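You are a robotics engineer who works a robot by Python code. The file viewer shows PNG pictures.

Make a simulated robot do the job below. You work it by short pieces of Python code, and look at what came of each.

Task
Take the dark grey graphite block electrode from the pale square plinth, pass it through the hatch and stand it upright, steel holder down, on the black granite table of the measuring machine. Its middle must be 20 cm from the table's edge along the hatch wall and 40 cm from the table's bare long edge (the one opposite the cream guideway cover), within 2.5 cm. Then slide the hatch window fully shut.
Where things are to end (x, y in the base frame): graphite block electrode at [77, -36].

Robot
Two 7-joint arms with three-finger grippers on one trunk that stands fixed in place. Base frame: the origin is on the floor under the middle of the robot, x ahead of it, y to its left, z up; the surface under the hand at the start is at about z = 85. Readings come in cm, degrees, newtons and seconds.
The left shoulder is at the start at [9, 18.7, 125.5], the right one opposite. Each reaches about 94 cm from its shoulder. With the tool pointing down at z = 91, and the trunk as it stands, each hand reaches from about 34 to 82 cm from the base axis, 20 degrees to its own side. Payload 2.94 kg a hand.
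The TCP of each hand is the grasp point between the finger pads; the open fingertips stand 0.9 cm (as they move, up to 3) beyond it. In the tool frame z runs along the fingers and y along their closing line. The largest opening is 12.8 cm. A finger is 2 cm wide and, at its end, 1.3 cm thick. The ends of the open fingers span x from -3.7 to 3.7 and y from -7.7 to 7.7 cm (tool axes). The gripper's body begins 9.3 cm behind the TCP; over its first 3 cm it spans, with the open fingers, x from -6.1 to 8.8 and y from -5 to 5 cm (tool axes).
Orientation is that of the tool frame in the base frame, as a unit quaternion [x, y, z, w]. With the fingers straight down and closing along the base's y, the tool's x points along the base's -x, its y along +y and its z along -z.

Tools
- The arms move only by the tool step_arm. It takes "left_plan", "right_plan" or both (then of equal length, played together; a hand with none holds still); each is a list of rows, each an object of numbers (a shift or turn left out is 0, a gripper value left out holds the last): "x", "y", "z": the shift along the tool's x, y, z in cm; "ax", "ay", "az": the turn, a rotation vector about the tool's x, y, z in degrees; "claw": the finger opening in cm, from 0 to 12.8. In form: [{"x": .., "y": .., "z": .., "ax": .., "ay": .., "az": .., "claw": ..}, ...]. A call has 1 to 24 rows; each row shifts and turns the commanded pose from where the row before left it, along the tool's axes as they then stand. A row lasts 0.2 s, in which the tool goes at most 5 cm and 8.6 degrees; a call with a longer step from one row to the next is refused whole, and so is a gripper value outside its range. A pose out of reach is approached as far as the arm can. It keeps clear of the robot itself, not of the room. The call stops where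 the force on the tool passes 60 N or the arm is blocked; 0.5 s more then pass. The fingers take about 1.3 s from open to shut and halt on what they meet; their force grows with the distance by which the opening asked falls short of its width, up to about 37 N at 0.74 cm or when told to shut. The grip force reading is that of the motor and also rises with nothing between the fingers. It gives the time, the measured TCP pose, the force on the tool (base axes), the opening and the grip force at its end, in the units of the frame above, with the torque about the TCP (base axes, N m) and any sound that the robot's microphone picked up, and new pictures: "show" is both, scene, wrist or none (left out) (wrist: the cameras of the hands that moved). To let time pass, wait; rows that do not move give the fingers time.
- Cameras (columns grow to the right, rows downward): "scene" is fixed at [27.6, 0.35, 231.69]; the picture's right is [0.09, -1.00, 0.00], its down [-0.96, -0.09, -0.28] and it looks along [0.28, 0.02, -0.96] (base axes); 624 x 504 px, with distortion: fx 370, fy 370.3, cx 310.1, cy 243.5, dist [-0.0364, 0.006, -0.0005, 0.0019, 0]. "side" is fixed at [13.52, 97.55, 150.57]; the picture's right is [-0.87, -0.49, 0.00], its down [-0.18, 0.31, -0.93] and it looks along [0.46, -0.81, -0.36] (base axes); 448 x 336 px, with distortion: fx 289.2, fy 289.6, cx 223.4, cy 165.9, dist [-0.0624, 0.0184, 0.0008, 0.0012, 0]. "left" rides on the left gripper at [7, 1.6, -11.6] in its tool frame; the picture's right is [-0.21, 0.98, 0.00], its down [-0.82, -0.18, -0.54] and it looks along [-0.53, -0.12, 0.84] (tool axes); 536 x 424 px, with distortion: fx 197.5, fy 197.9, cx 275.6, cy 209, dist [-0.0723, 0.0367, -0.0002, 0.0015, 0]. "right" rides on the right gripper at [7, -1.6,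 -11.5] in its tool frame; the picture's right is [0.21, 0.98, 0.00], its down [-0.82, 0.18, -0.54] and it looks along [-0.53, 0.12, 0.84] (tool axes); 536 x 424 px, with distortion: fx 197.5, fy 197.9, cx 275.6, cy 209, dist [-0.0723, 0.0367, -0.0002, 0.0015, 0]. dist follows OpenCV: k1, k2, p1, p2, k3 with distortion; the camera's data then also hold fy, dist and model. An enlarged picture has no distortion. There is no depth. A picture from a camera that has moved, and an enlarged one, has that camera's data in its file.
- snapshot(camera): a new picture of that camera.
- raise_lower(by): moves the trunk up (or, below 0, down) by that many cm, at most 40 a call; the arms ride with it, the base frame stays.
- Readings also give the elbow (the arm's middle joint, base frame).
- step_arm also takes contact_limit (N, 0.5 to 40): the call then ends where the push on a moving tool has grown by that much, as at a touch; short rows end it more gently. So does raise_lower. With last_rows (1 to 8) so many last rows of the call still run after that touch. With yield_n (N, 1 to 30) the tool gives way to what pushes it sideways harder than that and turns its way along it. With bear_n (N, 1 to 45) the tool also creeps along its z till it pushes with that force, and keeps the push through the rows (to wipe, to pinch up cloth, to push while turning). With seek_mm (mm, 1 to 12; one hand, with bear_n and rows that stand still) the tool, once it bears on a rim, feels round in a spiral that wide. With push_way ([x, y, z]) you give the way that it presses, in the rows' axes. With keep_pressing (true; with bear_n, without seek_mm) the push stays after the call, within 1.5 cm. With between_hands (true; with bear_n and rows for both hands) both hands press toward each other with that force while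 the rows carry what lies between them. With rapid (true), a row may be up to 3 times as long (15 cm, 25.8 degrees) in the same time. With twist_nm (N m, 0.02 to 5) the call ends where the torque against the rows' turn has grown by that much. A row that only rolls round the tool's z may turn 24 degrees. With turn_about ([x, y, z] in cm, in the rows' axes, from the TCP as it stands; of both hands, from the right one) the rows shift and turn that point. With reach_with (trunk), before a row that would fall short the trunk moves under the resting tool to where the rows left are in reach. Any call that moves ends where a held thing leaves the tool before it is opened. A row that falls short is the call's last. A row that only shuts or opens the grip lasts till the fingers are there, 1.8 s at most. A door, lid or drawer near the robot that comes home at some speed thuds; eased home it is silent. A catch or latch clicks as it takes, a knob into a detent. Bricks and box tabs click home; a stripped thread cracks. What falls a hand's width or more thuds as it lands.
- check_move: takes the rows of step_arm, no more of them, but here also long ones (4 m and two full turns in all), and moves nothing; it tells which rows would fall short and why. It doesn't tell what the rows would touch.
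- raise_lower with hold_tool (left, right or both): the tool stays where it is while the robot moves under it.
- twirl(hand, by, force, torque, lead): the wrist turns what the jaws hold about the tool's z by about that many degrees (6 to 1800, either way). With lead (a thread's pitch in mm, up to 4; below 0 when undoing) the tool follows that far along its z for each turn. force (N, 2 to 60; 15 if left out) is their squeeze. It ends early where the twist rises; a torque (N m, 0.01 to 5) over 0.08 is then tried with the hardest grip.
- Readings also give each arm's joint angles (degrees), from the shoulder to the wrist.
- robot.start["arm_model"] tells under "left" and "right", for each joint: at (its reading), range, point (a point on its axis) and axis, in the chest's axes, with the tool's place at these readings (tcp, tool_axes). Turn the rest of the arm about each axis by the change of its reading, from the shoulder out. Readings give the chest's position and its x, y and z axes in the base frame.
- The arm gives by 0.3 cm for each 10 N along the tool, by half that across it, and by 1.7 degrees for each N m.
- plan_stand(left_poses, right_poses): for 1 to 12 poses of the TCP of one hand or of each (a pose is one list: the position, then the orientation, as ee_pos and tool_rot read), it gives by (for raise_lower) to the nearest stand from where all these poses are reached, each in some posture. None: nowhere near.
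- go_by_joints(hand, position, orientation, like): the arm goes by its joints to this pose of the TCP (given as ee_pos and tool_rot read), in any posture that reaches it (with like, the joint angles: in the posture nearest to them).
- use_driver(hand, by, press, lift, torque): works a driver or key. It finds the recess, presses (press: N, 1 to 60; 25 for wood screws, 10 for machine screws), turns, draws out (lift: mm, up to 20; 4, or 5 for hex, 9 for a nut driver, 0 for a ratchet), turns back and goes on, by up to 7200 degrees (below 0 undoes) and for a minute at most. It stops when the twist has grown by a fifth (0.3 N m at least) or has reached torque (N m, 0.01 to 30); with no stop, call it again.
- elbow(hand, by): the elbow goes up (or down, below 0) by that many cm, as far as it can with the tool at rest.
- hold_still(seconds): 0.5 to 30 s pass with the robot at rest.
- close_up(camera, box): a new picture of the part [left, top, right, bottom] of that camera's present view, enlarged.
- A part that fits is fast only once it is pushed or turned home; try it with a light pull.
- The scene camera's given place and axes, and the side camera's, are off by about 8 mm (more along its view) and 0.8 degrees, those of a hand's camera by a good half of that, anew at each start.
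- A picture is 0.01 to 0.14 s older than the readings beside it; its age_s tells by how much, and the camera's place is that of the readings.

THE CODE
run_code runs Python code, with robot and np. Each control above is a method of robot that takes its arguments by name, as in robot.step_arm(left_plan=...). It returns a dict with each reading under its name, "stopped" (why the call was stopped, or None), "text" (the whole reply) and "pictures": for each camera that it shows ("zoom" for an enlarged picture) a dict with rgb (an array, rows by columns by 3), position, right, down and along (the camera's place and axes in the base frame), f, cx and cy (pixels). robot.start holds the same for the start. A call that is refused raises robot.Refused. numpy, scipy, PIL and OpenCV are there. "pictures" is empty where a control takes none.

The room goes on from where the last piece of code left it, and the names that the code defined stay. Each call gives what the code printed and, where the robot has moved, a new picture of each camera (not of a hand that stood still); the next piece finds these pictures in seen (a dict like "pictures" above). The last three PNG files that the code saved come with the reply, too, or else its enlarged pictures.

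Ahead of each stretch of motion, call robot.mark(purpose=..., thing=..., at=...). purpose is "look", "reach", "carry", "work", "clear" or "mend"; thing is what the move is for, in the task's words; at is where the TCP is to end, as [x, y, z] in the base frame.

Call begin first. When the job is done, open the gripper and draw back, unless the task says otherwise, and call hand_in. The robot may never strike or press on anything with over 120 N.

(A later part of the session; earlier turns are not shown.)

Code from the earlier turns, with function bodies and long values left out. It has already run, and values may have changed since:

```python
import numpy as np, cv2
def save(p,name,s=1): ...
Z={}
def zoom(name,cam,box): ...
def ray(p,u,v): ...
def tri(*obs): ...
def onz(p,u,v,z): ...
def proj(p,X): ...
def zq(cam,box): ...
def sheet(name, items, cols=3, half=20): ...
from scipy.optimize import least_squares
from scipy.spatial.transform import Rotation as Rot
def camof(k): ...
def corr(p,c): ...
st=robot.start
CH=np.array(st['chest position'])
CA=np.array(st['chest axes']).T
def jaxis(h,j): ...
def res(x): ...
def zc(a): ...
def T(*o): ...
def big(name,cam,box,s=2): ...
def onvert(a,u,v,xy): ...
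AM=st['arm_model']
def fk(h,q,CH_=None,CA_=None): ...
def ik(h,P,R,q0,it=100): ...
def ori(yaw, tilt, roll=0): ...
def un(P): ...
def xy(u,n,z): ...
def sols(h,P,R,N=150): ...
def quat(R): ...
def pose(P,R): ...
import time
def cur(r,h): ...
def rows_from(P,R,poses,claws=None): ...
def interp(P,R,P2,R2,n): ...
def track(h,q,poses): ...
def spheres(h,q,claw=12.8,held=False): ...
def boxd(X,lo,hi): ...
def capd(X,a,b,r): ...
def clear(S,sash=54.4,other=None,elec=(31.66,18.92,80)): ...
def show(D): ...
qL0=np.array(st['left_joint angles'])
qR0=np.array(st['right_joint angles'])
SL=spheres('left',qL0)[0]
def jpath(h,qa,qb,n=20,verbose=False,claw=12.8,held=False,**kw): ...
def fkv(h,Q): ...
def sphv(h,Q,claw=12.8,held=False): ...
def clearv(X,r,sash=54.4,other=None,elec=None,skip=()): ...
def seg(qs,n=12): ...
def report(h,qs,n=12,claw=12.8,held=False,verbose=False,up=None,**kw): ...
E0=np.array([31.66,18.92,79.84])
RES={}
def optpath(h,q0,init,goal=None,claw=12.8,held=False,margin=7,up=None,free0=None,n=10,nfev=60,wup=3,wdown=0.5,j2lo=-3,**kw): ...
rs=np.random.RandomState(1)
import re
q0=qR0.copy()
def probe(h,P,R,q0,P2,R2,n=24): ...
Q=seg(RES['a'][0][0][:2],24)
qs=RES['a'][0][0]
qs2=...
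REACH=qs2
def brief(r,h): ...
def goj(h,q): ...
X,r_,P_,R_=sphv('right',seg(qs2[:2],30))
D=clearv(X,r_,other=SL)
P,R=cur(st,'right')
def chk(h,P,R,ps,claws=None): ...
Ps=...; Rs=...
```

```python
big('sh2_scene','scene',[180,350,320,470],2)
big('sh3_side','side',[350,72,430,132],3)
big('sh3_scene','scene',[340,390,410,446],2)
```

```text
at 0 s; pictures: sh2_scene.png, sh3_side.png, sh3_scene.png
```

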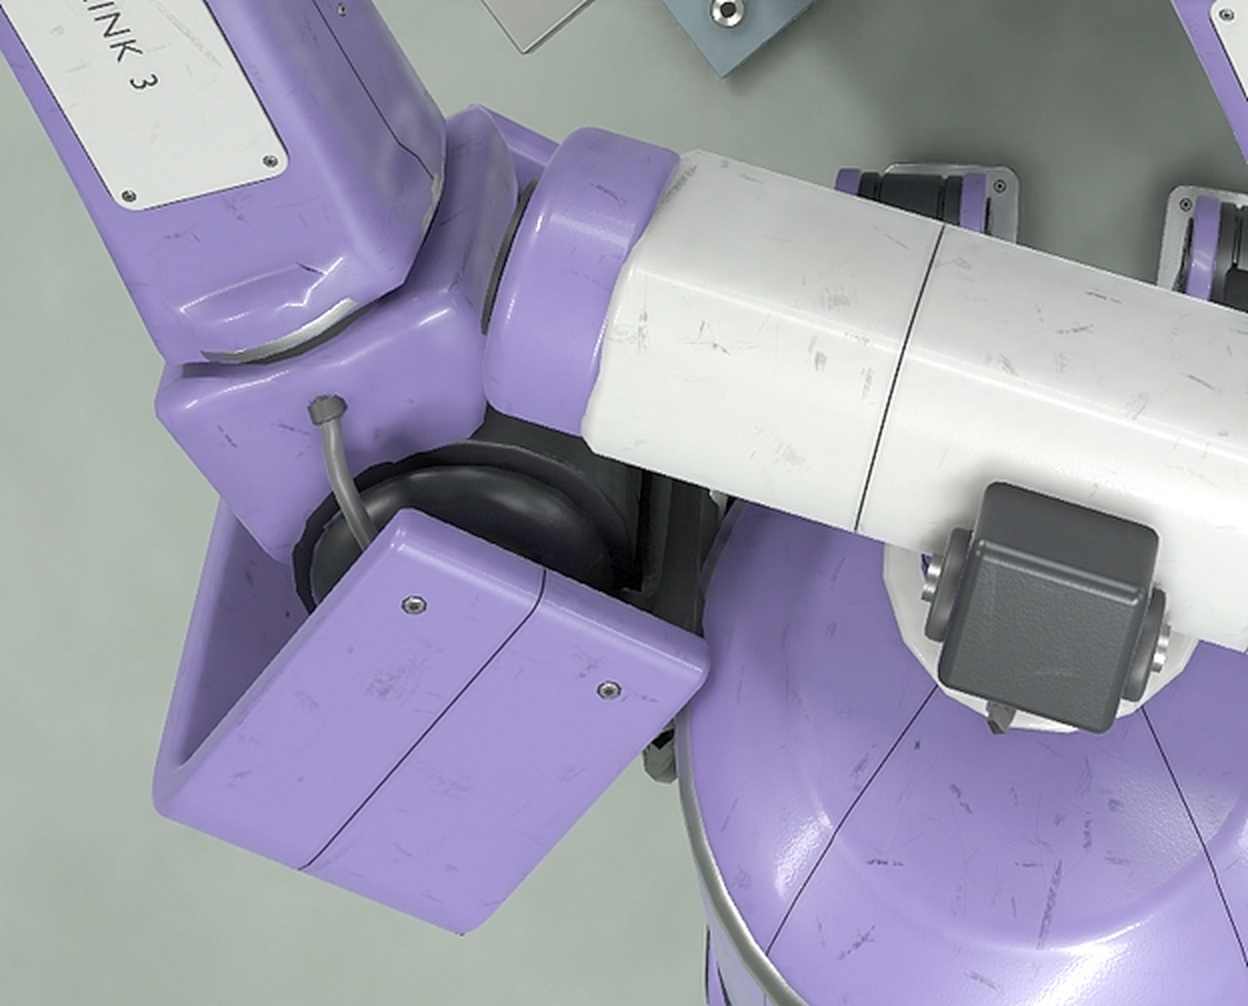

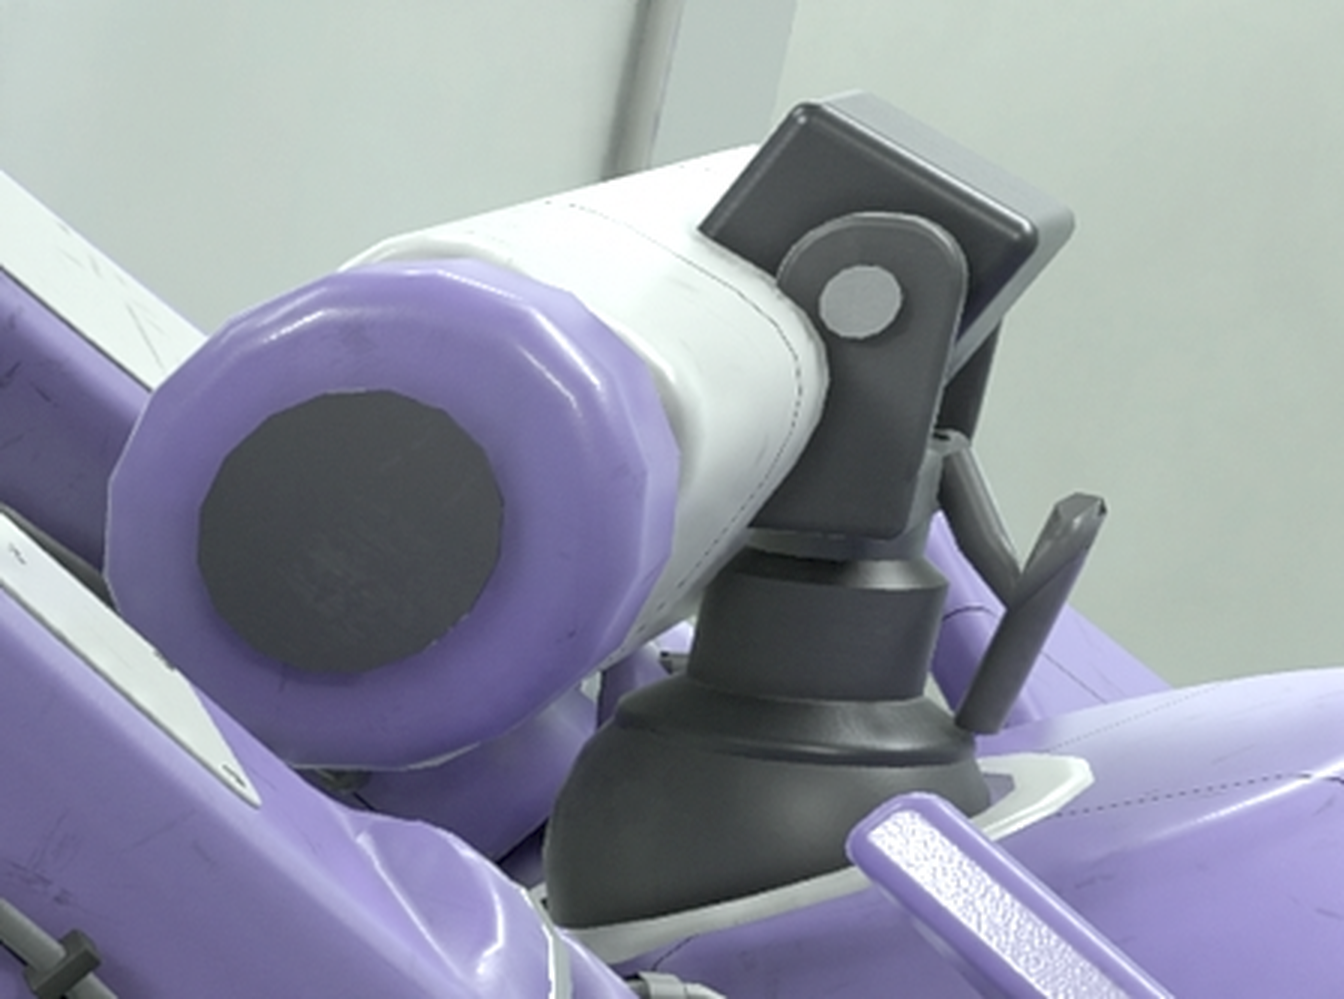

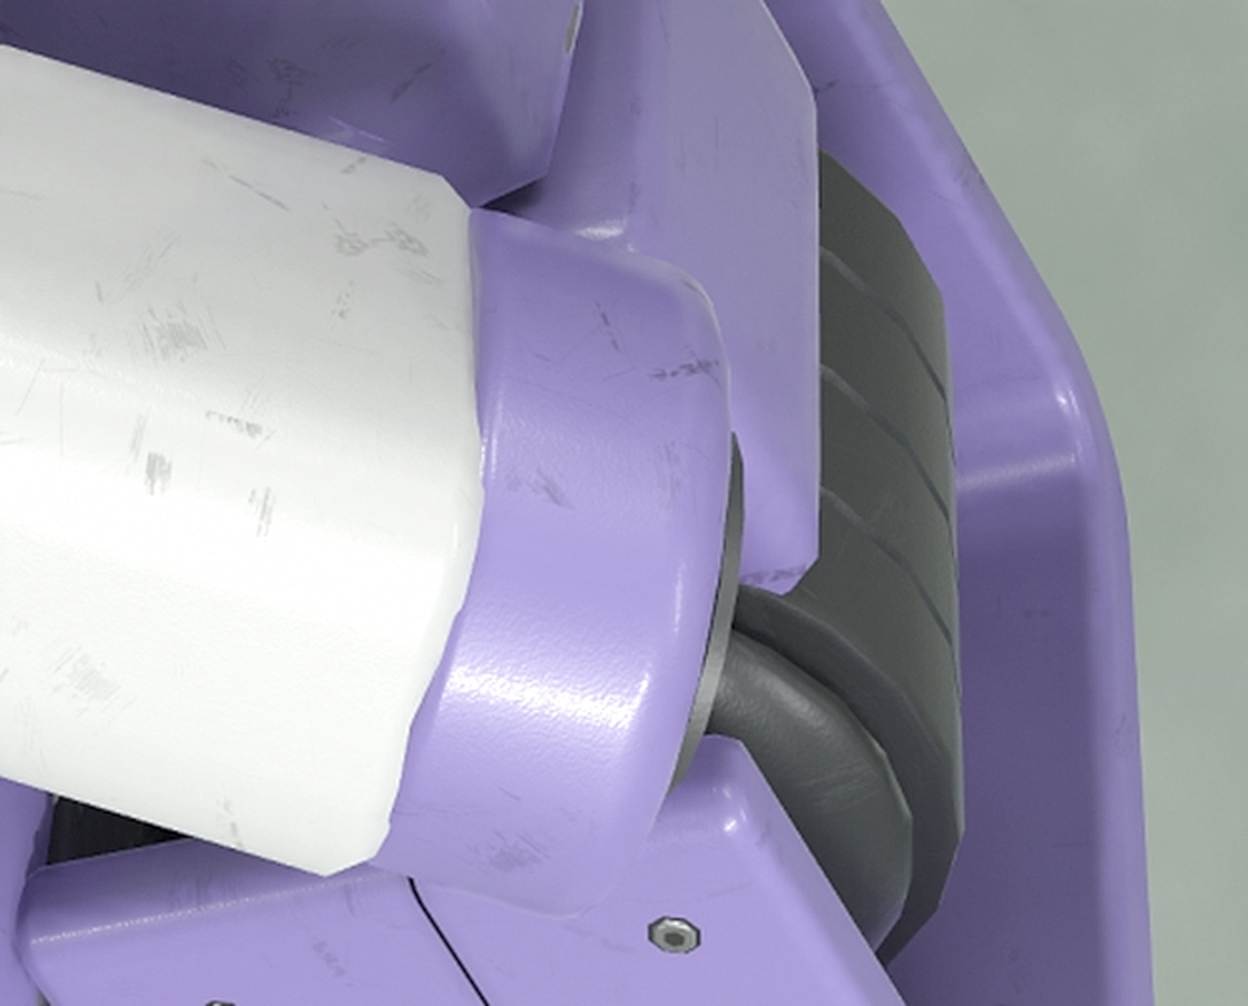

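```python
c1=T(('sh2_scene',403,520),('sh3_side',905,805)); c2=T(('sh2_scene',165,795),('sh_side',1290,610)); print(c1,c2)
hl=T(('sh2_scene',505,260),('sh3_side',350,532)); print('head L',hl,'radius',255/Z['sh3_side']['f']*((hl[0]-Z['sh3_side']['position'])@Z['sh3_side']['along']))
p0,a0=jaxis('left',0); p1,a1=jaxis('left',1)
o,d=ray(zc('sh2_scene'),706,650); c3=o+d*((c1[0]-o)@a1)/(d@a1); o,d=ray(zc('sh2_scene'),462,930); c4=o+d*((c1[0]-o)@a1)/(d@a1); print(c3,c4)
hr=onz(zc('sh3_scene'),712,610,141); print('head R',hr)
G=np.array([c1[0]+(c3-c1[0])*s+(c2[0]-c1[0])*t for s in np.linspace(0,1,8) for t in np.linspace(0,1,8)])
def cyld(X,a,b,r):
    L=np.linalg.norm(b-a); ax=(b-a)/L; s=(X-a)@ax; rad=np.linalg.norm(X-a-s[:,None]*ax,axis=1)-r; ds=np.maximum(-s,s-L)
    return np.hypot(np.maximum(rad,0),np.maximum(ds,0))+np.minimum(np.maximum(rad,ds),0)
for j1 in range(160,0,-10):
    X=p0+(G-p0)@Rot.from_rotvec(a0*np.radians(j1-152.5)).as_matrix().T
    print(j1,X[0].round(1),'left gap',cyld(X,hl[0],hr,3.9).min().round(1),'right gap',cyld(X*[1,-1,1],hl[0],hr,3.9).min().round(1))
```

```text
(array([  8.91,  18.72, 136.4 ]), [0.21, 0.21]) (array([ -0.42,  25.89, 130.25]), [0.16, 0.16])
head L (array([ 16.71,  16.29, 139.38]), [0.0, 0.0]) radius 4.0001053104037885
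[  5.69  10.02 132.34] [ -4.34  17.21 125.72]
head R [ 11.08 -17.49 141.  ]
160 [  7.4  18.9 136.5] left gap 6.3 right gap 2.5
150 [  9.4  18.7 136.3] left gap 4.5 right gap 1.6
140 [ 11.4  18.6 135.8] left gap 3.1 right gap 1.6
130 [ 13.3  18.6 134.9] left gap 2.5 right gap 2.7
120 [ 15.   18.7 133.7] left gap 2.7 right gap 3.9
110 [ 16.5  18.9 132.3] left gap 3.8 right gap 4.6
100 [ 17.7  19.2 130.7] left gap 5.0 right gap 4.8
90 [ 18.6  19.6 128.8] left gap 5.6 right gap 4.4
80 [ 19.2  20.  126.9] left gap 5.6 right gap 3.6
70 [ 19.4  20.5 124.9] left gap 5.2 right gap 3.1
60 [ 19.3  21.1 122.9] left gap 4.3 right gap 3.3
50 [ 18.8  21.7 121. ] left gap 3.9 right gap 4.1
40 [ 17.9  22.3 119.2] left gap 4.1 right gap 5.1
30 [ 16.8  22.9 117.6] left gap 5.0 right gap 6.6
20 [ 15.4  23.5 116.2] left gap 6.3 right gap 8.3
10 [ 13.7  24.  115.1] left gap 7.9 right gap 10.2
at 0 s; pictures: none, as the robot has not moved
```

```python
def manifold(h,P,R,q,j=2,lo=-147,hi=147,step=4):
    # self-motion: sweep joint j
    out=[]; rg=np.array(AM[h]['range'])
    q,ok=ik(h,P,R,q)
    for sgn in(1,-1):
        qq=q.copy()
        while True:
            v=np.clip(qq[j]+sgn*step,lo,hi)
            if v==qq[j]: break
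            def f(x):
                z=np.insert(x,j,v); p,Rt,_=fkv(h,z); return np.r_[(p[0]-P)/30,Rot.from_matrix(R@Rt[0].T).as_rotvec()]
            s=least_squares(f,np.delete(qq,j),max_nfev=15); qq=np.insert(s.x,j,v)
            if s.cost>1e-6: break
            out.append(qq.copy())
    out=np.array(out); return out[np.argsort(out[:,j])]
def inr(h,Q): rg=np.array(AM[h]['range']); return ((Q>=rg[:,0]-.3)&(Q<=rg[:,1]+.3)).all(1)
for h,ds in(('right',[(10,0,-20),(15,0,-15),(13.5,-2.7,-21.7),(10.8,-8.1,-21.7),(5.4,-10.8,-21.7),(0,-13.7,-13.7),(11.5,-7.7,-7.7),(0,-14,0),(15,0,0),(0,5.6,0),(5.6,3.8,0)]),('left',[(0,0,-42),(15,-3.4,-13.5)])):
    P,R=cur(st,h); q0=np.array(st[h+'_joint angles'])
    for d in ds:
        M=manifold(h,P+np.array(d),R,q0,lo=30 if h=='right' else -147,hi=147 if h=='right' else -30,step=8); M=M[inr(h,M)]
        print(h,d,M[0].round(0),M[-1].round(0))
```

```text
right (10, 0, -20) [127.  -5.  86.  92.  85. 113. 118.] [167.  16. 147.  91.  38.  68. 142.]
right (15, 0, -15) [135.   3.  92.  74.  81. 111. 129.] [164.  20. 147.  73.  34.  78. 149.]
right (13.5, -2.7, -21.7) [125.   1.  87.  83.  89. 111. 122.] [161.  20. 147.  82.  37.  69. 142.]
right (10.8, -8.1, -21.7) [124.   5.  87.  86.  87. 110. 114.] [163.  27. 147.  85.  32.  66. 139.]
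right (5.4, -10.8, -21.7) [124.   6.  87.  96.  83. 109. 103.] [170.  32. 147.  95.  25.  60. 137.]
right (0, -13.7, -13.7) [131.  12.  82.  96.  74. 113.  94.] [166.  20. 122.  96.  42.  78. 116.]
right (11.5, -7.7, -7.7) [140.  14.  90.  69.  75. 114. 122.] [170.  32. 147.  68.  22.  84. 148.]
right (0, -14, 0) [160.  20. 100.  77.  49. 105. 112.] [166.  22. 108.  77.  42. 100. 117.]
right (15, 0, 0) [155.  19. 112.  48.  58. 112. 145.] [166.  28. 147.  47.  27. 101. 158.]
right (0, 5.6, 0) [166.  -5. 105.  90.  52. 110. 125.] [166.  -5. 105.  90.  52. 110. 125.]
right (5.6, 3.8, 0) [162.   2. 107.  78.  55. 110. 131.] [167.   4. 115.  77.  50. 106. 134.]
left (0, 0, -42) [ 153.   48. -147.  107.  -49.   40. -133.] [  76.   49.  -35.  107. -108.  113. -119.]
left (15, -3.4, -13.5) [ 156.   34. -147.   47.  -20.   89. -162.] [ 130.   42.  -66.   47.  -86.  113. -144.]
at 0 s; pictures: none, as the robot has not moved
```

```python
P,R=cur(st,'right')
ps=interp(P,R,P+[10,0,-20],R,6)
print(chk('right',P,R,ps))
robot.mark(purpose='reach',thing='graphite block electrode',at=[31.6,18.0,85.2])
r=robot.step_arm(right_plan=rows_from(P,R,ps,[8.5]*6)); brief(r,'right'); last=r
```

```text
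every row is in reach
t 1.9 stopped None
  ee_pos [58.88, -27.89, 117.76]
  tool_rot [0.001, 1.0, 0.002, -0.002]
  contact_force [-0.2, 0.1, -0.7]
  ft_torque [0.01, 0.0, -0.01]
  width 8.54
  finger_force 0.1
  joint angles [154.6, 2.8, 125.2, 91.5, 59.1, 83.4, 127.6]
  elbow [36.72, -2.96, 143.94]
  chest [4.5, -0.04, 123.25] {"right joints allow a turn about the tool's z of": [0.0, -10.0]}
at 2 s; pictures: scene, right, side
```

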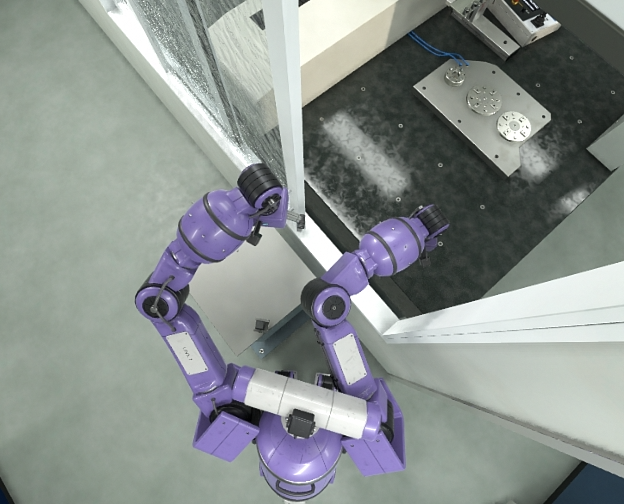

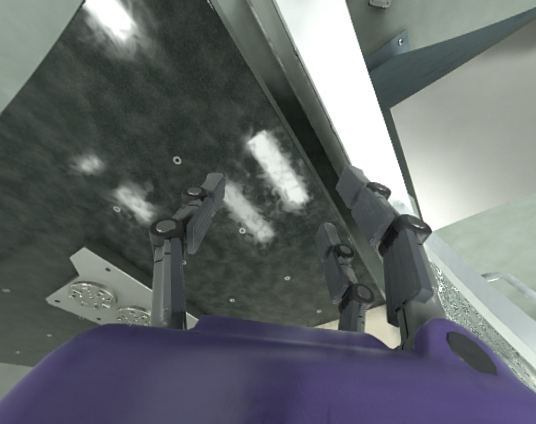

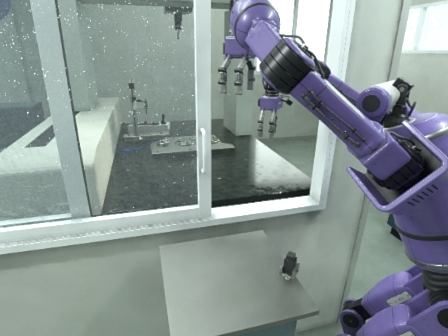

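```python
print(last['text'])
qR=np.array(last['right_joint angles'])
qs2,c=optpath('right',qR,REACH[1:],REACH[-1],claw=8.5,other=SL,elec=E0,nfev=80,margin=6.5,j2lo=0.5,n=14,wdown=.8)
report('right',qs2,other=SL,elec=E0,n=30,claw=8.5)
X,r_,P_,R_=sphv('right',seg(qs2[:2],30),8.5); D=clearv(X,r_,other=SL)
assert min(v.min() for v in D.values())>4
REACH2=qs2
try: last=goj('right',REACH2[1])
except robot.Refused as e: print('refused',e)
```

```text
t: 1.9
left_ee_pos: [54.96, 11.88, 139.93]
left_tool_rot: [0.0, 1.0, 0.001, 0.0]
left_contact_force: [0.1, -0.1, -0.6]
left_ft_torque: [-0.04, -0.03, -0.02]
left_width: 12.79
left_finger_force: 0.2
left_joint angles: [152.5, 60.8, -85.7, 72.2, -57.3, 115.2, -129.9]
left_elbow: [34.1, 33.25, 147.95]
right_ee_pos: [58.88, -27.89, 117.76]
right_tool_rot: [0.001, 1.0, 0.002, -0.002]
right_contact_force: [-0.2, 0.1, -0.7]
right_ft_torque: [0.01, 0.0, -0.01]
right_width: 8.54
right_finger_force: 0.1
right_joint angles: [154.6, 2.8, 125.2, 91.5, 59.1, 83.4, 127.6]
right_elbow: [36.72, -2.96, 143.94]
right joints allow a turn about the tool's z of: [0.0, -10.0]
trunk travel left (down, up): [-44.0, 10.7]
chest position: [4.5, -0.04, 123.25]
chest axes: [[0.9039, -0.0001, -0.4277], [0.0, 1.0, -0.0002], [0.4277, 0.0002, 0.9039]]
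 -> [112.   1. 111.  81.  52. -57.  36.] P [ 83. -41. 125.] z [ 0.83 -0.25  0.51] el [ 44.  -8. 119.] dev 14.3 sink 2.2 len 48.0  {'head': (6.4, 0), 'other': (8.3, 3)}
 -> [ 38.   1. -27. 135.  35. -97. -16.] P [37. 17. 99.] z [ 0.16  0.78 -0.6 ] el [ 17. -16.  87.] dev 14.3 sink 0.0 len 92.0  {'jamb': (5.1, 3), 'sill': (5.3, 3), 'sash': (5.6, 16), 'handle': (7.9, 16), 'elec': (4.9, 14), 'torso': (7.1, 0)}
refused it found no way there; nothing moved
at 2 s; pictures: scene, side
```

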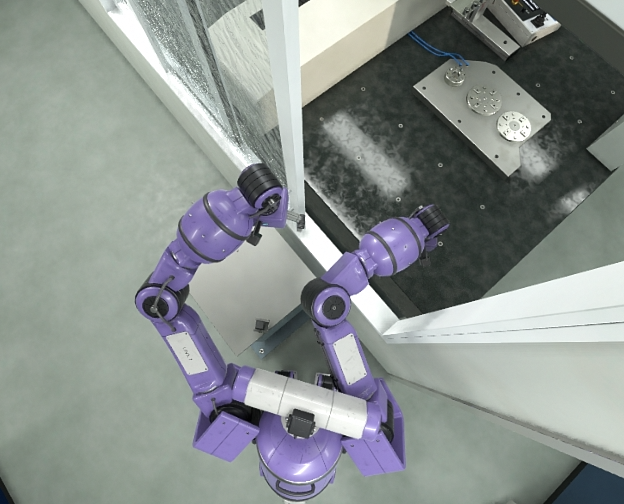

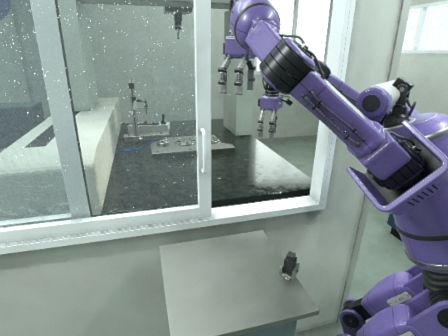

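```python
P,R=cur(last,'right')
M=manifold('right',P,R,qR,lo=60,hi=147,step=10)
for q in M:
    X,r_,_,_=sphv('right',q,8.5); D=clearv(X,r_,other=SL); print(q.round(0),X[0,3].round(0),{k:round(float(v.min()),1) for k,v in D.items() if v.min()<9})
try:
    r=robot.elbow(hand='right',by=-12); brief(r,'right'); last=r; print(r['text'][-400:])
except robot.Refused as e: print('refused',e)
```

```text
[110.   1.  60.  91. 103. 133. 120.] [ 44.  -8. 119.] {}
[113.  -1.  65.  92.  99. 129. 119.] [ 43.  -6. 121.] {}
[120.  -4.  75.  92.  91. 121. 118.] [ 43.  -4. 125.] {}
[127.  -5.  85.  92.  85. 113. 118.] [ 42.  -2. 128.] {'torso': 8.8}
[134.  -5.  95.  92.  79. 106. 119.] [ 41.  -1. 132.] {'torso': 8.5, 'other': 8.5}
[141.  -4. 105.  92.  73.  98. 121.] [ 39.  -1. 136.] {'torso': 8.6, 'other': 8.3}
[148.  -1. 115.  92.  66.  91. 124.] [ 38.  -2. 140.] {'head': 7.6, 'torso': 8.9}
[161.   8. 135.  91.  50.  76. 133.] [ 35.  -5. 148.] {'head': 4.7}
[166.  15. 145.  91.  40.  70. 140.] [ 33.  -9. 151.] {'head': 3.5}
[167.  16. 147.  91.  38.  69. 142.] [ 33.  -9. 152.] {'head': 3.4}
t 2.4 stopped None
  ee_pos [58.9, -27.92, 117.76]
  tool_rot [0.001, 1.0, 0.002, -0.002]
  contact_force [-0.1, 0.5, 0.1]
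  ft_torque [0.02, 0.04, 0.0]
  width 8.51
  finger_force 0.1
  joint angles [154.6, 2.8, 125.2, 91.6, 59.1, 83.4, 127.6]
  elbow [36.72, -2.96, 143.94]
  chest [4.53, -0.05, 123.24] {'right hand out of reach, approached as far as the arm can': 'row 1'}
_torque: [0.02, 0.04, 0.0]
right_width: 8.51
right_finger_force: 0.1
right_joint angles: [154.6, 2.8, 125.2, 91.6, 59.1, 83.4, 127.6]
right_elbow: [36.72, -2.96, 143.94]
right hand out of reach, approached as far as the arm can: row 1
trunk travel left (down, up): [-44.0, 10.7]
chest position: [4.53, -0.05, 123.24]
chest axes: [[0.9038, 0.0, -0.4279], [0.0, 1.0, -0.0001], [0.4279, 0.0001, 0.9038]]
at 2 s; pictures: scene, side
```

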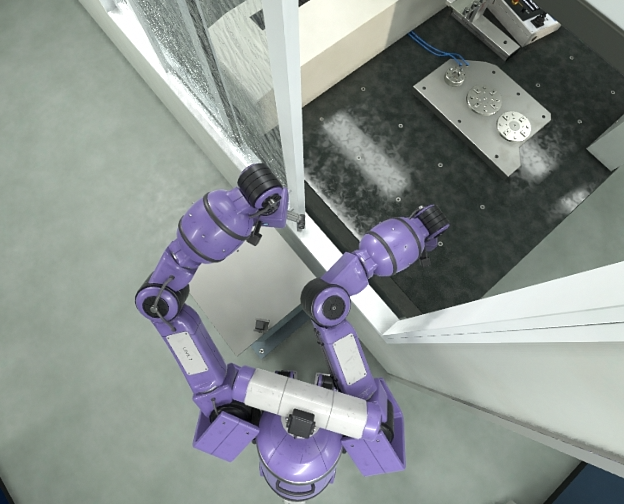

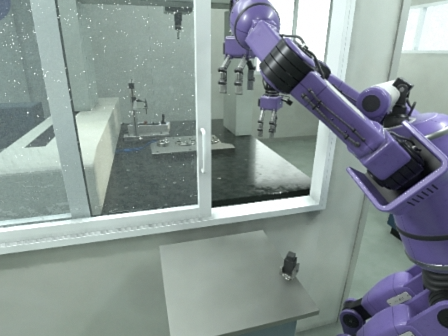

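```python
P,R=cur(last,'left')
qa=np.array([152,40,-90,30,-30,60,-110.])
for j2 in (40,70):
    qa[1]=j2; qb=qa.copy(); qb[0]=110
    Q=np.vstack([seg([qL0,qa],6),seg([qa,qb],18)]); Ps,Rs,_=fkv('left',Q)
    print(Q[:,0].round(0)); print(robot.check_move(left_plan=rows_from(P,R,list(zip(Ps,Rs))))['text'])
t0=time.time()
for z in (135,120,105,90,75,60,40):
    lo,hi=70,140; by=None
    for i in range(6):
        m=(lo+hi)/2; b=robot.plan_stand(left_poses=[pose([m,19,z],ori(0,90,180))])['by']
        if b is None: hi=m
        else: lo=m; by=b
    print(z,round(lo,1),by,round(time.time()-t0))
```

```text
[152. 152. 152. 152. 152. 152. 150. 147. 145. 143. 140. 138. 136. 133.
 131. 129. 126. 124. 122. 119. 117. 115. 112. 110.]
left hand would fall short: row 8, 11, 12, 13, 14, 15, 16, 17, 18, 19, 20, 21, 22, 23, 24 (row 8: the arm would meet the robot's body; short by 0.7 cm and 0.0 degrees; another posture of the arm reaches the last pose; with reach_with the robot looks for a place from which the rows are in reach)
[152. 152. 152. 152. 152. 152. 150. 147. 145. 143. 140. 138. 136. 133.
 131. 129. 126. 124. 122. 119. 117. 115. 112. 110.]
left hand would fall short: row 8, 13, 14, 15, 16, 17, 18, 19, 20, 21, 22, 23, 24 (row 8: the arm would meet the robot's body; short by 2.1 cm and 2.0 degrees; another posture of the arm reaches the last pose; with reach_with the robot looks for a place from which the rows are in reach)
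135 98.4 0.0 1
120 101.7 -20.0 1
105 106.1 -30.0 2
90 109.4 -40.0 3
75 109.4 -40.0 4
60 105.0 -40.0 5
40 93.0 -40.0 5
at 2 s; pictures: scene, side
```

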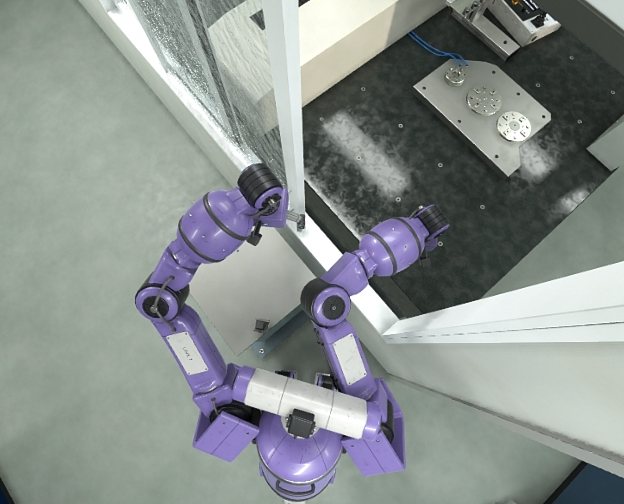

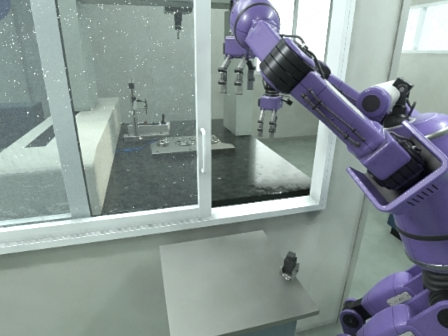

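```python
CH0,CA0=CH.copy(),CA.copy()
HL=CA0.T@(hl[0]-CH0); HR=CA0.T@(hr-CH0); TA=CA0.T@(np.array([0,0,121])-CH0); TB=CA0.T@(np.array([-9,0,99])-CH0)
AM['right']['range'][0]=[155.5,170]; AM['left']['range'][0]=[150,170]
def setchest(r):
    global CH,CA
    CH=np.array(r['chest position']); CA=np.array(r['chest axes']).T
def guess(d,k=.5,fx=.23):
    global CH,CA
    CH=CH0+[fx*d,0,-d]; CA=Rot.from_euler('y',k*d,degrees=True).as_matrix()@CA0
def clearv(X,r,sash=54.4,other=None,elec=None,skip=()):
    N,K,_=X.shape; Xf=X.reshape(-1,3); U=un(X); D={}
    D['jamb']=boxd(U,[-200,42.1,0],[3.7,51,250])-r
    D['sill']=boxd(U,[-200,42.1,0],[200,51,86])-r
    D['lintel']=boxd(U,[-200,42.1,192],[200,51,300])-r
    D['sash']=boxd(U,[sash,43.8,0],[200,47,250])-r
    D['handle']=boxd(U,[sash+2.7,39.4,107],[58.5,44,125])-r
    D['plinth']=boxd(U,[33,-6.2,0],[77,38,80])-r
    D['table']=boxd(U,[-11,60.3,0],[200,300,85])-r
    if elec is not None: D['elec']=capd(Xf,np.array(elec)+[0,0,3],np.array(elec)+[0,0,7],3.5).reshape(N,K)-r
    D['head']=cyld(Xf,CH+CA@HL,CH+CA@HR,4.5).reshape(N,K)-r; D['head'][:,:2]+=7
    D['torso']=(capd(Xf,CH+CA@TA,CH+CA@TB,12.5).reshape(N,K)-r)[:,1:]
    if other is not None:
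        D['other']=(np.linalg.norm(X[:,:,None]-other[None,None,:,:3],axis=3)-r[None,:,None]-other[None,None,:,3]).min(2)
    return {k:v for k,v in D.items() if k not in skip}
def obst(h,q,claw=8):
    S=spheres(h,q,claw)[0]; return np.vstack([S,np.r_[fk(h,q)[2][1],11]])
def bounds(h,j2lo=-8):
    rg=np.array(AM[h]['range'],float); lo=rg[:,0]+8; hi=rg[:,1]-8; lo[0]=rg[0,0]+1.5; hi[0]=167; lo[1]=j2lo; lo[3]=28; hi[3]=140; lo[2]=-142; hi[2]=142; lo[5]=-110; hi[5]=110
    return lo,hi
def bestq(h,P,Rf,a0,alo,ahi,seed,claw,margin=7,wa=.02,**kw):
    lo,hi=bounds(h); rg=np.array(AM[h]['range'],float); seed=np.clip(seed,lo+.01,hi-.01)
    def f(x):
        X,r,p,R=sphv(h,x[:7],claw); D=clearv(X,r,**kw)
        return np.r_[(p[0]-P)*5,(R[0]-Rf(*x[7:])).ravel()*100,[max(margin-v.min(),0) for v in D.values()],(x[7:]-a0)*wa,np.maximum(20-np.minimum(x[1:7]-rg[1:,0],rg[1:,1]-x[1:7]),0)*.1]
    s=least_squares(f,np.r_[seed,a0],bounds=(np.r_[lo,alo],np.r_[hi,ahi]),max_nfev=150,x_scale=30)
    q=s.x[:7]; X,r,p,R=sphv(h,q,claw); D=clearv(X,r,**kw)
    print(np.round(P),s.x[7:].round(0),q.round(0),'err',np.linalg.norm(p[0]-P).round(1),'el',X[0,3].round(0),{k:(round(float(v.min()),1),int(v.argmin())) for k,v in D.items() if v.min()<8})
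    return q,s.x[7:]
guess(0)
qpark=np.array([163,5,10,80,0,0,0.]); report('right',[qpark,qpark+.01],sash=3.7,claw=8.5)
for tilt in(90,75,65):
    print('tilt',tilt); q=np.array([152,50,-140,110,40,40,-120.])
    for u in np.linspace(57.8,7.1,6):
        q,a=bestq('left',xy(u,38.6,116.5),lambda y:ori(y,tilt,180),[-50],[-92],[-10],q,1.3,other=obst('right',qpark),skip=('handle','sash','jamb'))
```

```text
-> [163.   5.  10.  80.   0.   0.   0.] P [ -2.   1. 200.] z [-0.57  0.02  0.82] el [ 29.  -2. 151.] dev 0.0 sink 0.0 len 0.0  {'head': (2.1, 2)}
tilt 90
[ 68.  14. 116.] [-46.] [ 152.   87. -142.  114.   90.   23. -164.] err 4.7 el [ 26.  47. 140.] {}
[ 61.   6. 116.] [-58.] [ 152.   84. -142.  121.   85.   28. -164.] err 3.8 el [ 27.  46. 141.] {}
[ 54.  -1. 116.] [-71.] [ 152.   77. -142.  126.   82.   35. -164.] err 3.2 el [ 30.  43. 143.] {}
[ 47.  -8. 116.] [-87.] [ 152.   64. -142.  128.   80.   45. -164.] err 2.5 el [ 34.  36. 145.] {}
[ 39. -15. 116.] [-92.] [ 152.   51. -140.  127.   84.   52. -164.] err 2.2 el [ 37.  29. 146.] {}
[ 32. -22. 116.] [-92.] [ 165.   30. -142.  130.  104.   63. -164.] err 3.7 el [ 34.  14. 152.] {'head': (3.0, 2), 'other': (1.8, 3)}
tilt 75
[ 68.  14. 116.] [-45.] [ 152.   84. -142.  113.   92.   15. -164.] err 1.2 el [ 27.  46. 141.] {}
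[ 61.   6. 116.] [-57.] [ 152.   82. -142.  121.   86.   20. -164.] err 0.3 el [ 28.  45. 142.] {}
[ 54.  -1. 116.] [-73.] [ 152.   76. -141.  124.   72.   27. -154.] err 0.0 el [ 30.  42. 143.] {}
[ 47.  -8. 116.] [-88.] [ 152.   67. -138.  127.   69.   32. -153.] err 0.0 el [ 34.  38. 145.] {}
[ 39. -15. 116.] [-92.] [ 152.   58. -130.  132.   85.   29. -164.] err 0.6 el [ 36.  33. 146.] {}
[ 32. -22. 116.] [-92.] [ 167.   36. -138.  132.  103.   45. -164.] err 2.1 el [ 33.  18. 153.] {'head': (3.1, 2), 'other': (3.2, 5)}
tilt 65
[ 68.  14. 116.] [-43.] [ 152.   83. -138.  112.   82.    4. -152.] err 0.0 el [ 28.  46. 141.] {}
[ 61.   6. 116.] [-54.] [ 152.   84. -135.  122.   78.    3. -152.] err 0.0 el [ 27.  46. 142.] {}
[ 54.  -1. 116.] [-69.] [ 152.   80. -132.  127.   52.    8. -129.] err 0.0 el [ 29.  44. 143.] {}
[ 47.  -8. 116.] [-87.] [ 152.   70. -130.  127.   43.   18. -123.] err 0.0 el [ 32.  39. 144.] {}
[ 39. -15. 116.] [-92.] [ 155.   59. -127.  133.  -96.  -17.   21.] err 0.0 el [ 35.  32. 147.] {}
[ 32. -22. 116.] [-92.] [ 152.   48. -113.  138.  -29.  -18.  -37.] err 0.0 el [ 38.  26. 147.] {'head': (7.7, 2), 'other': (6.1, 5)}
at 2 s; pictures: none, as the robot has not moved
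```

```python
def optpath(h,q0,init,goal=None,claw=12.8,held=False,margin=7,up=None,n=10,nfev=60,wup=3,wdown=0.5,maxdev=14,**kw):
    lo,hi=bounds(h)
    init=np.clip(np.array(init,float),lo+.01,hi-.01); m=len(init)
    def f(x):
        qs=[q0]+list(x.reshape(m,7))
        Q=np.vstack([qs[0],seg(qs,n)]); X,r,P,R=sphv(h,Q,claw,held); D=clearv(X[1:],r,**kw); res=[]
        for k,v in D.items():
            mg=margin if k not in('elec','table','head') else min(margin,4)
            res.append(np.maximum(mg-v.min(1),0)*1.0)
        res.append((np.diff(qs,axis=0)/50).ravel()); res.append((np.diff(P,axis=0)/6).ravel()); res.append((np.diff(R,axis=0)*3).ravel())
        for i in range(len(qs)-1):
            Ps=P[i*n:(i+1)*n+1]; res.append(np.maximum(capd(Ps,Ps[0],Ps[-1]+1e-6,0)-maxdev,0)); res.append(np.maximum(min(Ps[0,2],Ps[-1,2])-Ps[:,2]-2.5,0))
        if up is not None: res.append((((R@up)-[0,0,1])*wup).ravel())
        else: res.append((R[:,2,2]+1)*wdown)
        if goal is not None:
            if callable(goal): res.append(goal(qs[-1],P[-1],R[-1]))
            elif len(goal)==7: res.append((qs[-1]-goal)*3)
            else: res.append((P[-1]-goal[0])*10); res.append((R[-1]-goal[1]).ravel()*200)
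        return np.concatenate(res)
    s=least_squares(f,init.ravel(),bounds=(np.tile(lo,m),np.tile(hi,m)),max_nfev=nfev,x_scale=30)
    return [q0]+list(s.x.reshape(m,7)),s.cost
for d in(0,6,12):
    guess(d)
    for tilt in(15,25):
        print('d',d,'tilt',tilt); Rg=ori(87,tilt); Pg=E0+[0,0,3.6]-Rg[:,2]*2
        for dz in(0,9):
            bestq('right',Pg+[0,0,dz],lambda t:ori(87,t),[tilt],[tilt-.01],[tilt+.01],[157,10,-130,125,20,-25,100],8.5,margin=3,skip=('plinth',))
for d in(12,16,20,24):
    guess(d)
    for tilt in(15,25):
        print('d',d,'tilt',tilt)
        bestq('right',np.array([76.5,-35.6,90.2]),lambda y:ori(y,tilt),[-30],[-60],[10],[157,10,135,80,-120,-40,0],5,margin=5,skip=('table',))
guess(0)
```

```text
d 0 tilt 15
[32. 18. 85.] [15.] [ 157.   -3. -134.  117.   12.   -8.  128.] err 0.0 el [ 33.   4. 141.] {'head': (3.5, 2)}
[32. 18. 94.] [15.] [ 164.   10. -127.  122.   91.   -9.   49.] err 0.0 el [ 32.  -2. 148.] {'head': (3.9, 2)}
d 0 tilt 25
[32. 18. 85.] [25.] [ 157.   -5. -140.  122.  -25.  -24.  164.] err 0.1 el [ 33.   5. 140.] {'head': (3.3, 2), 'torso': (7.9, 0)}
[32. 18. 94.] [25.] [ 157.   16. -127.  128.   25.  -15.  107.] err 0.0 el [ 36.  -6. 146.] {'head': (7.1, 2)}
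d 6 tilt 15
[32. 18. 85.] [15.] [ 162.    8. -127.  123.   66.  -12.   73.] err 0.0 el [ 35.  -1. 139.] {'head': (3.8, 2)}
[32. 18. 94.] [15.] [ 167.   20. -119.  126.  108.  -20.   33.] err 0.0 el [ 34.  -8. 144.] {'head': (4.8, 2)}
d 6 tilt 25
[32. 18. 85.] [25.] [ 157.   12. -129.  129.   17.  -19.  115.] err 0.0 el [ 38.  -4. 138.] {'head': (6.4, 2)}
[32. 18. 94.] [25.] [ 167.   22. -123.  132.   53.  -12.   83.] err 0.0 el [ 35.  -9. 145.] {'head': (4.9, 0)}
d 12 tilt 15
[32. 18. 85.] [15.] [ 167.   17. -119.  127.   92.  -20.   49.] err 0.0 el [ 37.  -6. 136.] {'head': (4.2, 2)}
[32. 18. 94.] [15.] [ 166.   30. -106.  127.  111.  -36.   31.] err 0.0 el [ 38. -14. 138.] {'jamb': (6.8, 2), 'head': (3.0, 6)}
d 12 tilt 25
[32. 18. 85.] [25.] [ 167.   19. -124.  133.   36.  -16.  101.] err 0.0 el [ 37.  -7. 137.] {'head': (4.6, 2)}
[32. 18. 94.] [25.] [ 167.   34. -111.  134.   91.  -24.   47.] err 0.0 el [ 38. -16. 139.] {'jamb': (5.0, 3), 'head': (3.7, 6)}
d 12 tilt 15
[ 76. -36.  90.] [-12.] [ 157.   18.  142.   89. -113.  -48.  -48.] err 7.0 el [ 42. -11. 132.] {'head': (7.1, 0)}
d 12 tilt 25
[ 76. -36.  90.] [-11.] [157.  16. 142.  94. -99. -42. -59.] err 6.1 el [ 42. -10. 131.] {'head': (7.2, 0)}
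d 16 tilt 15
[ 76. -36.  90.] [-13.] [ 157.   20.  142.   81. -120.  -51.  -39.] err 2.5 el [ 44. -13. 127.] {'jamb': (7.1, 1), 'head': (7.1, 0)}
d 16 tilt 25
[ 76. -36.  90.] [-13.] [ 157.   18.  142.   87. -106.  -43.  -50.] err 1.0 el [ 44. -12. 127.] {'jamb': (7.8, 1), 'head': (7.1, 0)}
d 20 tilt 15
[ 76. -36.  90.] [-21.] [ 157.   19.  137.   75. -123.  -58.  -25.] err 0.0 el [ 46. -13. 122.] {'jamb': (7.1, 1), 'head': (7.1, 0)}
d 20 tilt 25
[ 76. -36.  90.] [-24.] [ 157.   12.  132.   86. -106.  -50.  -35.] err 0.0 el [ 45.  -8. 121.] {'head': (7.2, 0)}
d 24 tilt 15
[ 76. -36.  90.] [-30.] [ 159.   15.  127.   75. -119.  -66.  -18.] err 0.0 el [ 46. -10. 117.] {'head': (6.8, 0)}
d 24 tilt 25
[ 76. -36.  90.] [-30.] [ 161.   10.  127.   86. -110.  -54.  -25.] err 0.0 el [ 45.  -7. 118.] {'head': (6.0, 2)}
at 2 s; pictures: none, as the robot has not moved
```

```python
t0=time.time()
guess(8)
qLp,_=bestq('left',np.array([60,28,118.]),lambda y,t:ori(y,t,180),[-40,65],[-50,55],[-20,75],[157,95,-135,110,50,20,-120],4.5)
OL=obst('left',qLp,4.5)
for tilt in(-20,0,8):
    guess(8)
    Rg=ori(87,tilt); Pg=E0+[0,0,3.6]-Rg[:,2]*2; up=Rg.T@[0,0,1]
    print('=== tilt',tilt)
    qg,_=bestq('right',Pg,lambda t:ori(87,t),[tilt],[tilt-.01],[tilt+.01],[157,10,-120,115,120,-45,20],8.5,margin=3,skip=('plinth',),other=OL)
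    qp,_=bestq('right',Pg+[0,0,10],lambda t:ori(87,t),[tilt],[tilt-.01],[tilt+.01],qg,8.5,margin=3,skip=('plinth',),other=OL)
    for nv in(1,2):
        out=[]
        for k in range(4):
            init=[qR+(qp-qR)*(i+1)/(nv+1)+rs.randn(7)*[0,5,25,15,40,30,30]-[0,0,0,50,0,0,0] for i in range(nv)]
            out.append(optpath('right',qR,init+[qp],qp,claw=8.5,other=OL,elec=E0,nfev=40,margin=6))
        out.sort(key=lambda a:a[1]); RES['r',tilt,nv]=out; print('reach',nv,[round(c) for _,c in out],round(time.time()-t0)); report('right',out[0][0],claw=8.5,other=OL,elec=E0)
    guess(23)
    qpl,a=bestq('right',np.array([76.5,-35.6,90.2]),lambda y:ori(y,abs(tilt),180 if tilt<0 else 0),[-30],[-70],[20],[157,10,135,80,-120,-40,-160 if tilt<0 else 0],5,margin=7,skip=('table',))
guess(0)
```

```text
[ 60.  28. 118.] [-40.  65.] [ 157.  120. -116.  118.  -58.   35.  -21.] err 0.0 el [ 13.  55. 122.] {}
=== tilt -20
[32. 20. 85.] [-20.] [ 157.   -2. -115.   95.  134.  -60.   12.] err 0.0 el [ 35.   4. 132.] {'head': (3.0, 2), 'other': (5.1, 6)}
[32. 20. 95.] [-20.] [ 160.    7. -105.   97.  134.  -72.   13.] err 0.0 el [ 36.  -0. 136.] {'head': (3.7, 2), 'other': (5.5, 11)}
reach 1 [1507, 2021, 2021, 2066] 2
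 -> [167.  -8.  72.  28. -80. 101.  92.] P [ 27.  17. 173.] z [-0.93  0.07  0.36] el [ 30.   3. 139.] dev 29.9 sink -5.5 len 113.0  {'jamb': (6.9, 14), 'sash': (8.8, 7), 'head': (-0.8, 2), 'torso': (7.5, 0)}
 -> [ 158.   10. -102.   95.  134.  -72.   13.] P [32. 21. 97.] z [-0.07 -0.25 -0.96] el [ 37.  -2. 136.] dev 36.9 sink 0.0 len 157.0  {'elec': (6.3, 18), 'head': (-0.6, 2), 'torso': (7.8, 0), 'other': (-6.0, 17)}
reach 2 [188, 199, 199, 200] 5
 -> [157.  -2.  25.  65.  74.  71.  55.] P [ 42. -16. 179.] z [ 0.33 -0.86  0.38] el [ 34.   2. 137.] dev 19.2 sink -5.6 len 89.0  {'jamb': (5.2, 12), 'lintel': (7.3, 18), 'head': (2.4, 2)}
 -> [158.  33. -34.  66. 156. -46.  33.] P [ 23.  22. 174.] z [-0.56  0.81  0.18] el [ 38. -17. 142.] dev 19.3 sink 0.0 len 63.0  {'jamb': (4.1, 3), 'lintel': (4.5, 18), 'head': (2.9, 2)}
 -> [ 160.    8. -105.   97.  134.  -72.   13.] P [32. 20. 96.] z [-0.02 -0.33 -0.94] el [ 36.  -1. 136.] dev 18.1 sink 0.0 len 90.0  {'jamb': (5.5, 3), 'elec': (4.6, 16), 'head': (3.9, 2), 'other': (1.1, 8)}
[ 76. -36.  90.] [-64.] [ 157.   12.  130.   72. -131.  -61. -153.] err 0.0 el [ 46.  -8. 117.] {'head': (7.2, 0)}
=== tilt 0
[32. 19. 85.] [0.] [ 157.   10. -115.  113.  114.  -38.   28.] err 0.0 el [ 38.  -2. 135.] {'head': (5.6, 2), 'other': (5.4, 7)}
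[32. 19. 95.] [0.] [ 159.   21. -104.  115.  120.  -52.   23.] err 0.0 el [ 38.  -8. 139.] {'head': (4.5, 6), 'other': (4.0, 7)}
reach 1 [1214, 1214, 1510, 1646] 7
 -> [167.  -8.  53.  28. -56. 110.  67.] P [ 21.  14. 169.] z [-0.98 -0.14  0.12] el [ 29.   4. 139.] dev 29.2 sink -6.3 len 110.0  {'jamb': (5.3, 14), 'head': (-1.4, 2), 'torso': (7.3, 0)}
 -> [ 157.   23. -102.  113.  120.  -51.   23.] P [32. 21. 97.] z [-0.03  0.08 -1.  ] el [ 39. -10. 138.] dev 33.3 sink 0.0 len 146.0  {'jamb': (9.0, 1), 'elec': (5.8, 14), 'head': (-0.8, 2), 'torso': (7.9, 0), 'other': (-5.1, 18)}
reach 2 [169, 179, 184, 262] 10
 -> [157.  -1.  24.  62.  70.  75.  81.] P [ 42. -17. 178.] z [ 0.28 -0.9   0.33] el [ 34.   1. 137.] dev 18.7 sink -5.7 len 87.0  {'jamb': (5.3, 12), 'lintel': (7.6, 18), 'head': (2.6, 2)}
 -> [158.  30. -31.  69. 142. -36.  27.] P [ 21.  24. 177.] z [-0.47  0.83  0.29] el [ 37. -15. 142.] dev 18.7 sink 0.0 len 64.0  {'jamb': (5.9, 3), 'lintel': (4.6, 18), 'head': (3.1, 2)}
 -> [ 159.   21. -104.  114.  120.  -52.   23.] P [32. 19. 96.] z [ 0.    0.02 -1.  ] el [ 38.  -8. 139.] dev 18.2 sink 0.0 len 92.0  {'jamb': (6.6, 3), 'elec': (5.1, 14), 'head': (2.9, 6), 'other': (1.6, 18)}
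[ 76. -36.  90.] [-29.] [ 157.   29.  142.   56. -140.  -78.   -5.] err 0.4 el [ 47. -19. 118.] {'jamb': (3.7, 1), 'head': (7.1, 0)}
=== tilt 8
[32. 19. 85.] [8.] [ 158.   13. -117.  120.  100.  -29.   39.] err 0.0 el [ 38.  -4. 136.] {'head': (6.1, 2), 'other': (5.5, 7)}
[32. 19. 95.] [8.] [ 159.   25. -105.  121.  113.  -43.   28.] err 0.0 el [ 39. -11. 139.] {'head': (5.0, 6), 'other': (4.0, 7)}
reach 1 [1143, 1478, 1482, 1526] 12
 -> [167.  -8.  45.  30. -47. 110. 100.] P [ 19.  13. 169.] z [-0.98 -0.2   0.06] el [ 29.   4. 139.] dev 29.2 sink -6.6 len 111.0  {'jamb': (5.1, 14), 'head': (-1.6, 2), 'torso': (7.2, 0)}
 -> [ 157.   28. -103.  120.  113.  -42.   28.] P [33. 20. 97.] z [-0.01  0.22 -0.98] el [ 40. -12. 139.] dev 31.7 sink 0.0 len 139.0  {'jamb': (7.5, 1), 'elec': (5.4, 14), 'head': (-0.9, 2), 'torso': (7.9, 0), 'other': (-3.6, 18)}
reach 2 [153, 156, 192, 279] 14
 -> [157.  -1.  25.  68.  86.  77. 104.] P [ 45. -17. 177.] z [ 0.5  -0.82  0.28] el [ 35.   1. 137.] dev 17.7 sink -5.5 len 85.0  {'jamb': (4.9, 12), 'lintel': (8.8, 18), 'head': (2.7, 2)}
 -> [166.  23. -33.  58. 154. -32.  81.] P [ 17.  28. 180.] z [-0.53  0.77  0.35] el [ 33. -10. 145.] dev 17.5 sink -2.8 len 68.0  {'lintel': (4.9, 18), 'head': (2.8, 2)}
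 -> [ 159.   26. -105.  120.  113.  -43.   28.] P [32. 19. 96.] z [ 0.01  0.16 -0.99] el [ 39. -11. 140.] dev 18.4 sink 0.0 len 96.0  {'jamb': (8.5, 1), 'elec': (4.9, 14), 'head': (2.7, 7), 'other': (1.4, 18)}
[ 76. -36.  90.] [-32.] [ 157.   21.  132.   66. -128.  -71.   -9.] err 0.0 el [ 47. -14. 118.] {'jamb': (6.3, 1), 'head': (7.1, 0)}
at 2 s; pictures: none, as the robot has not moved
```

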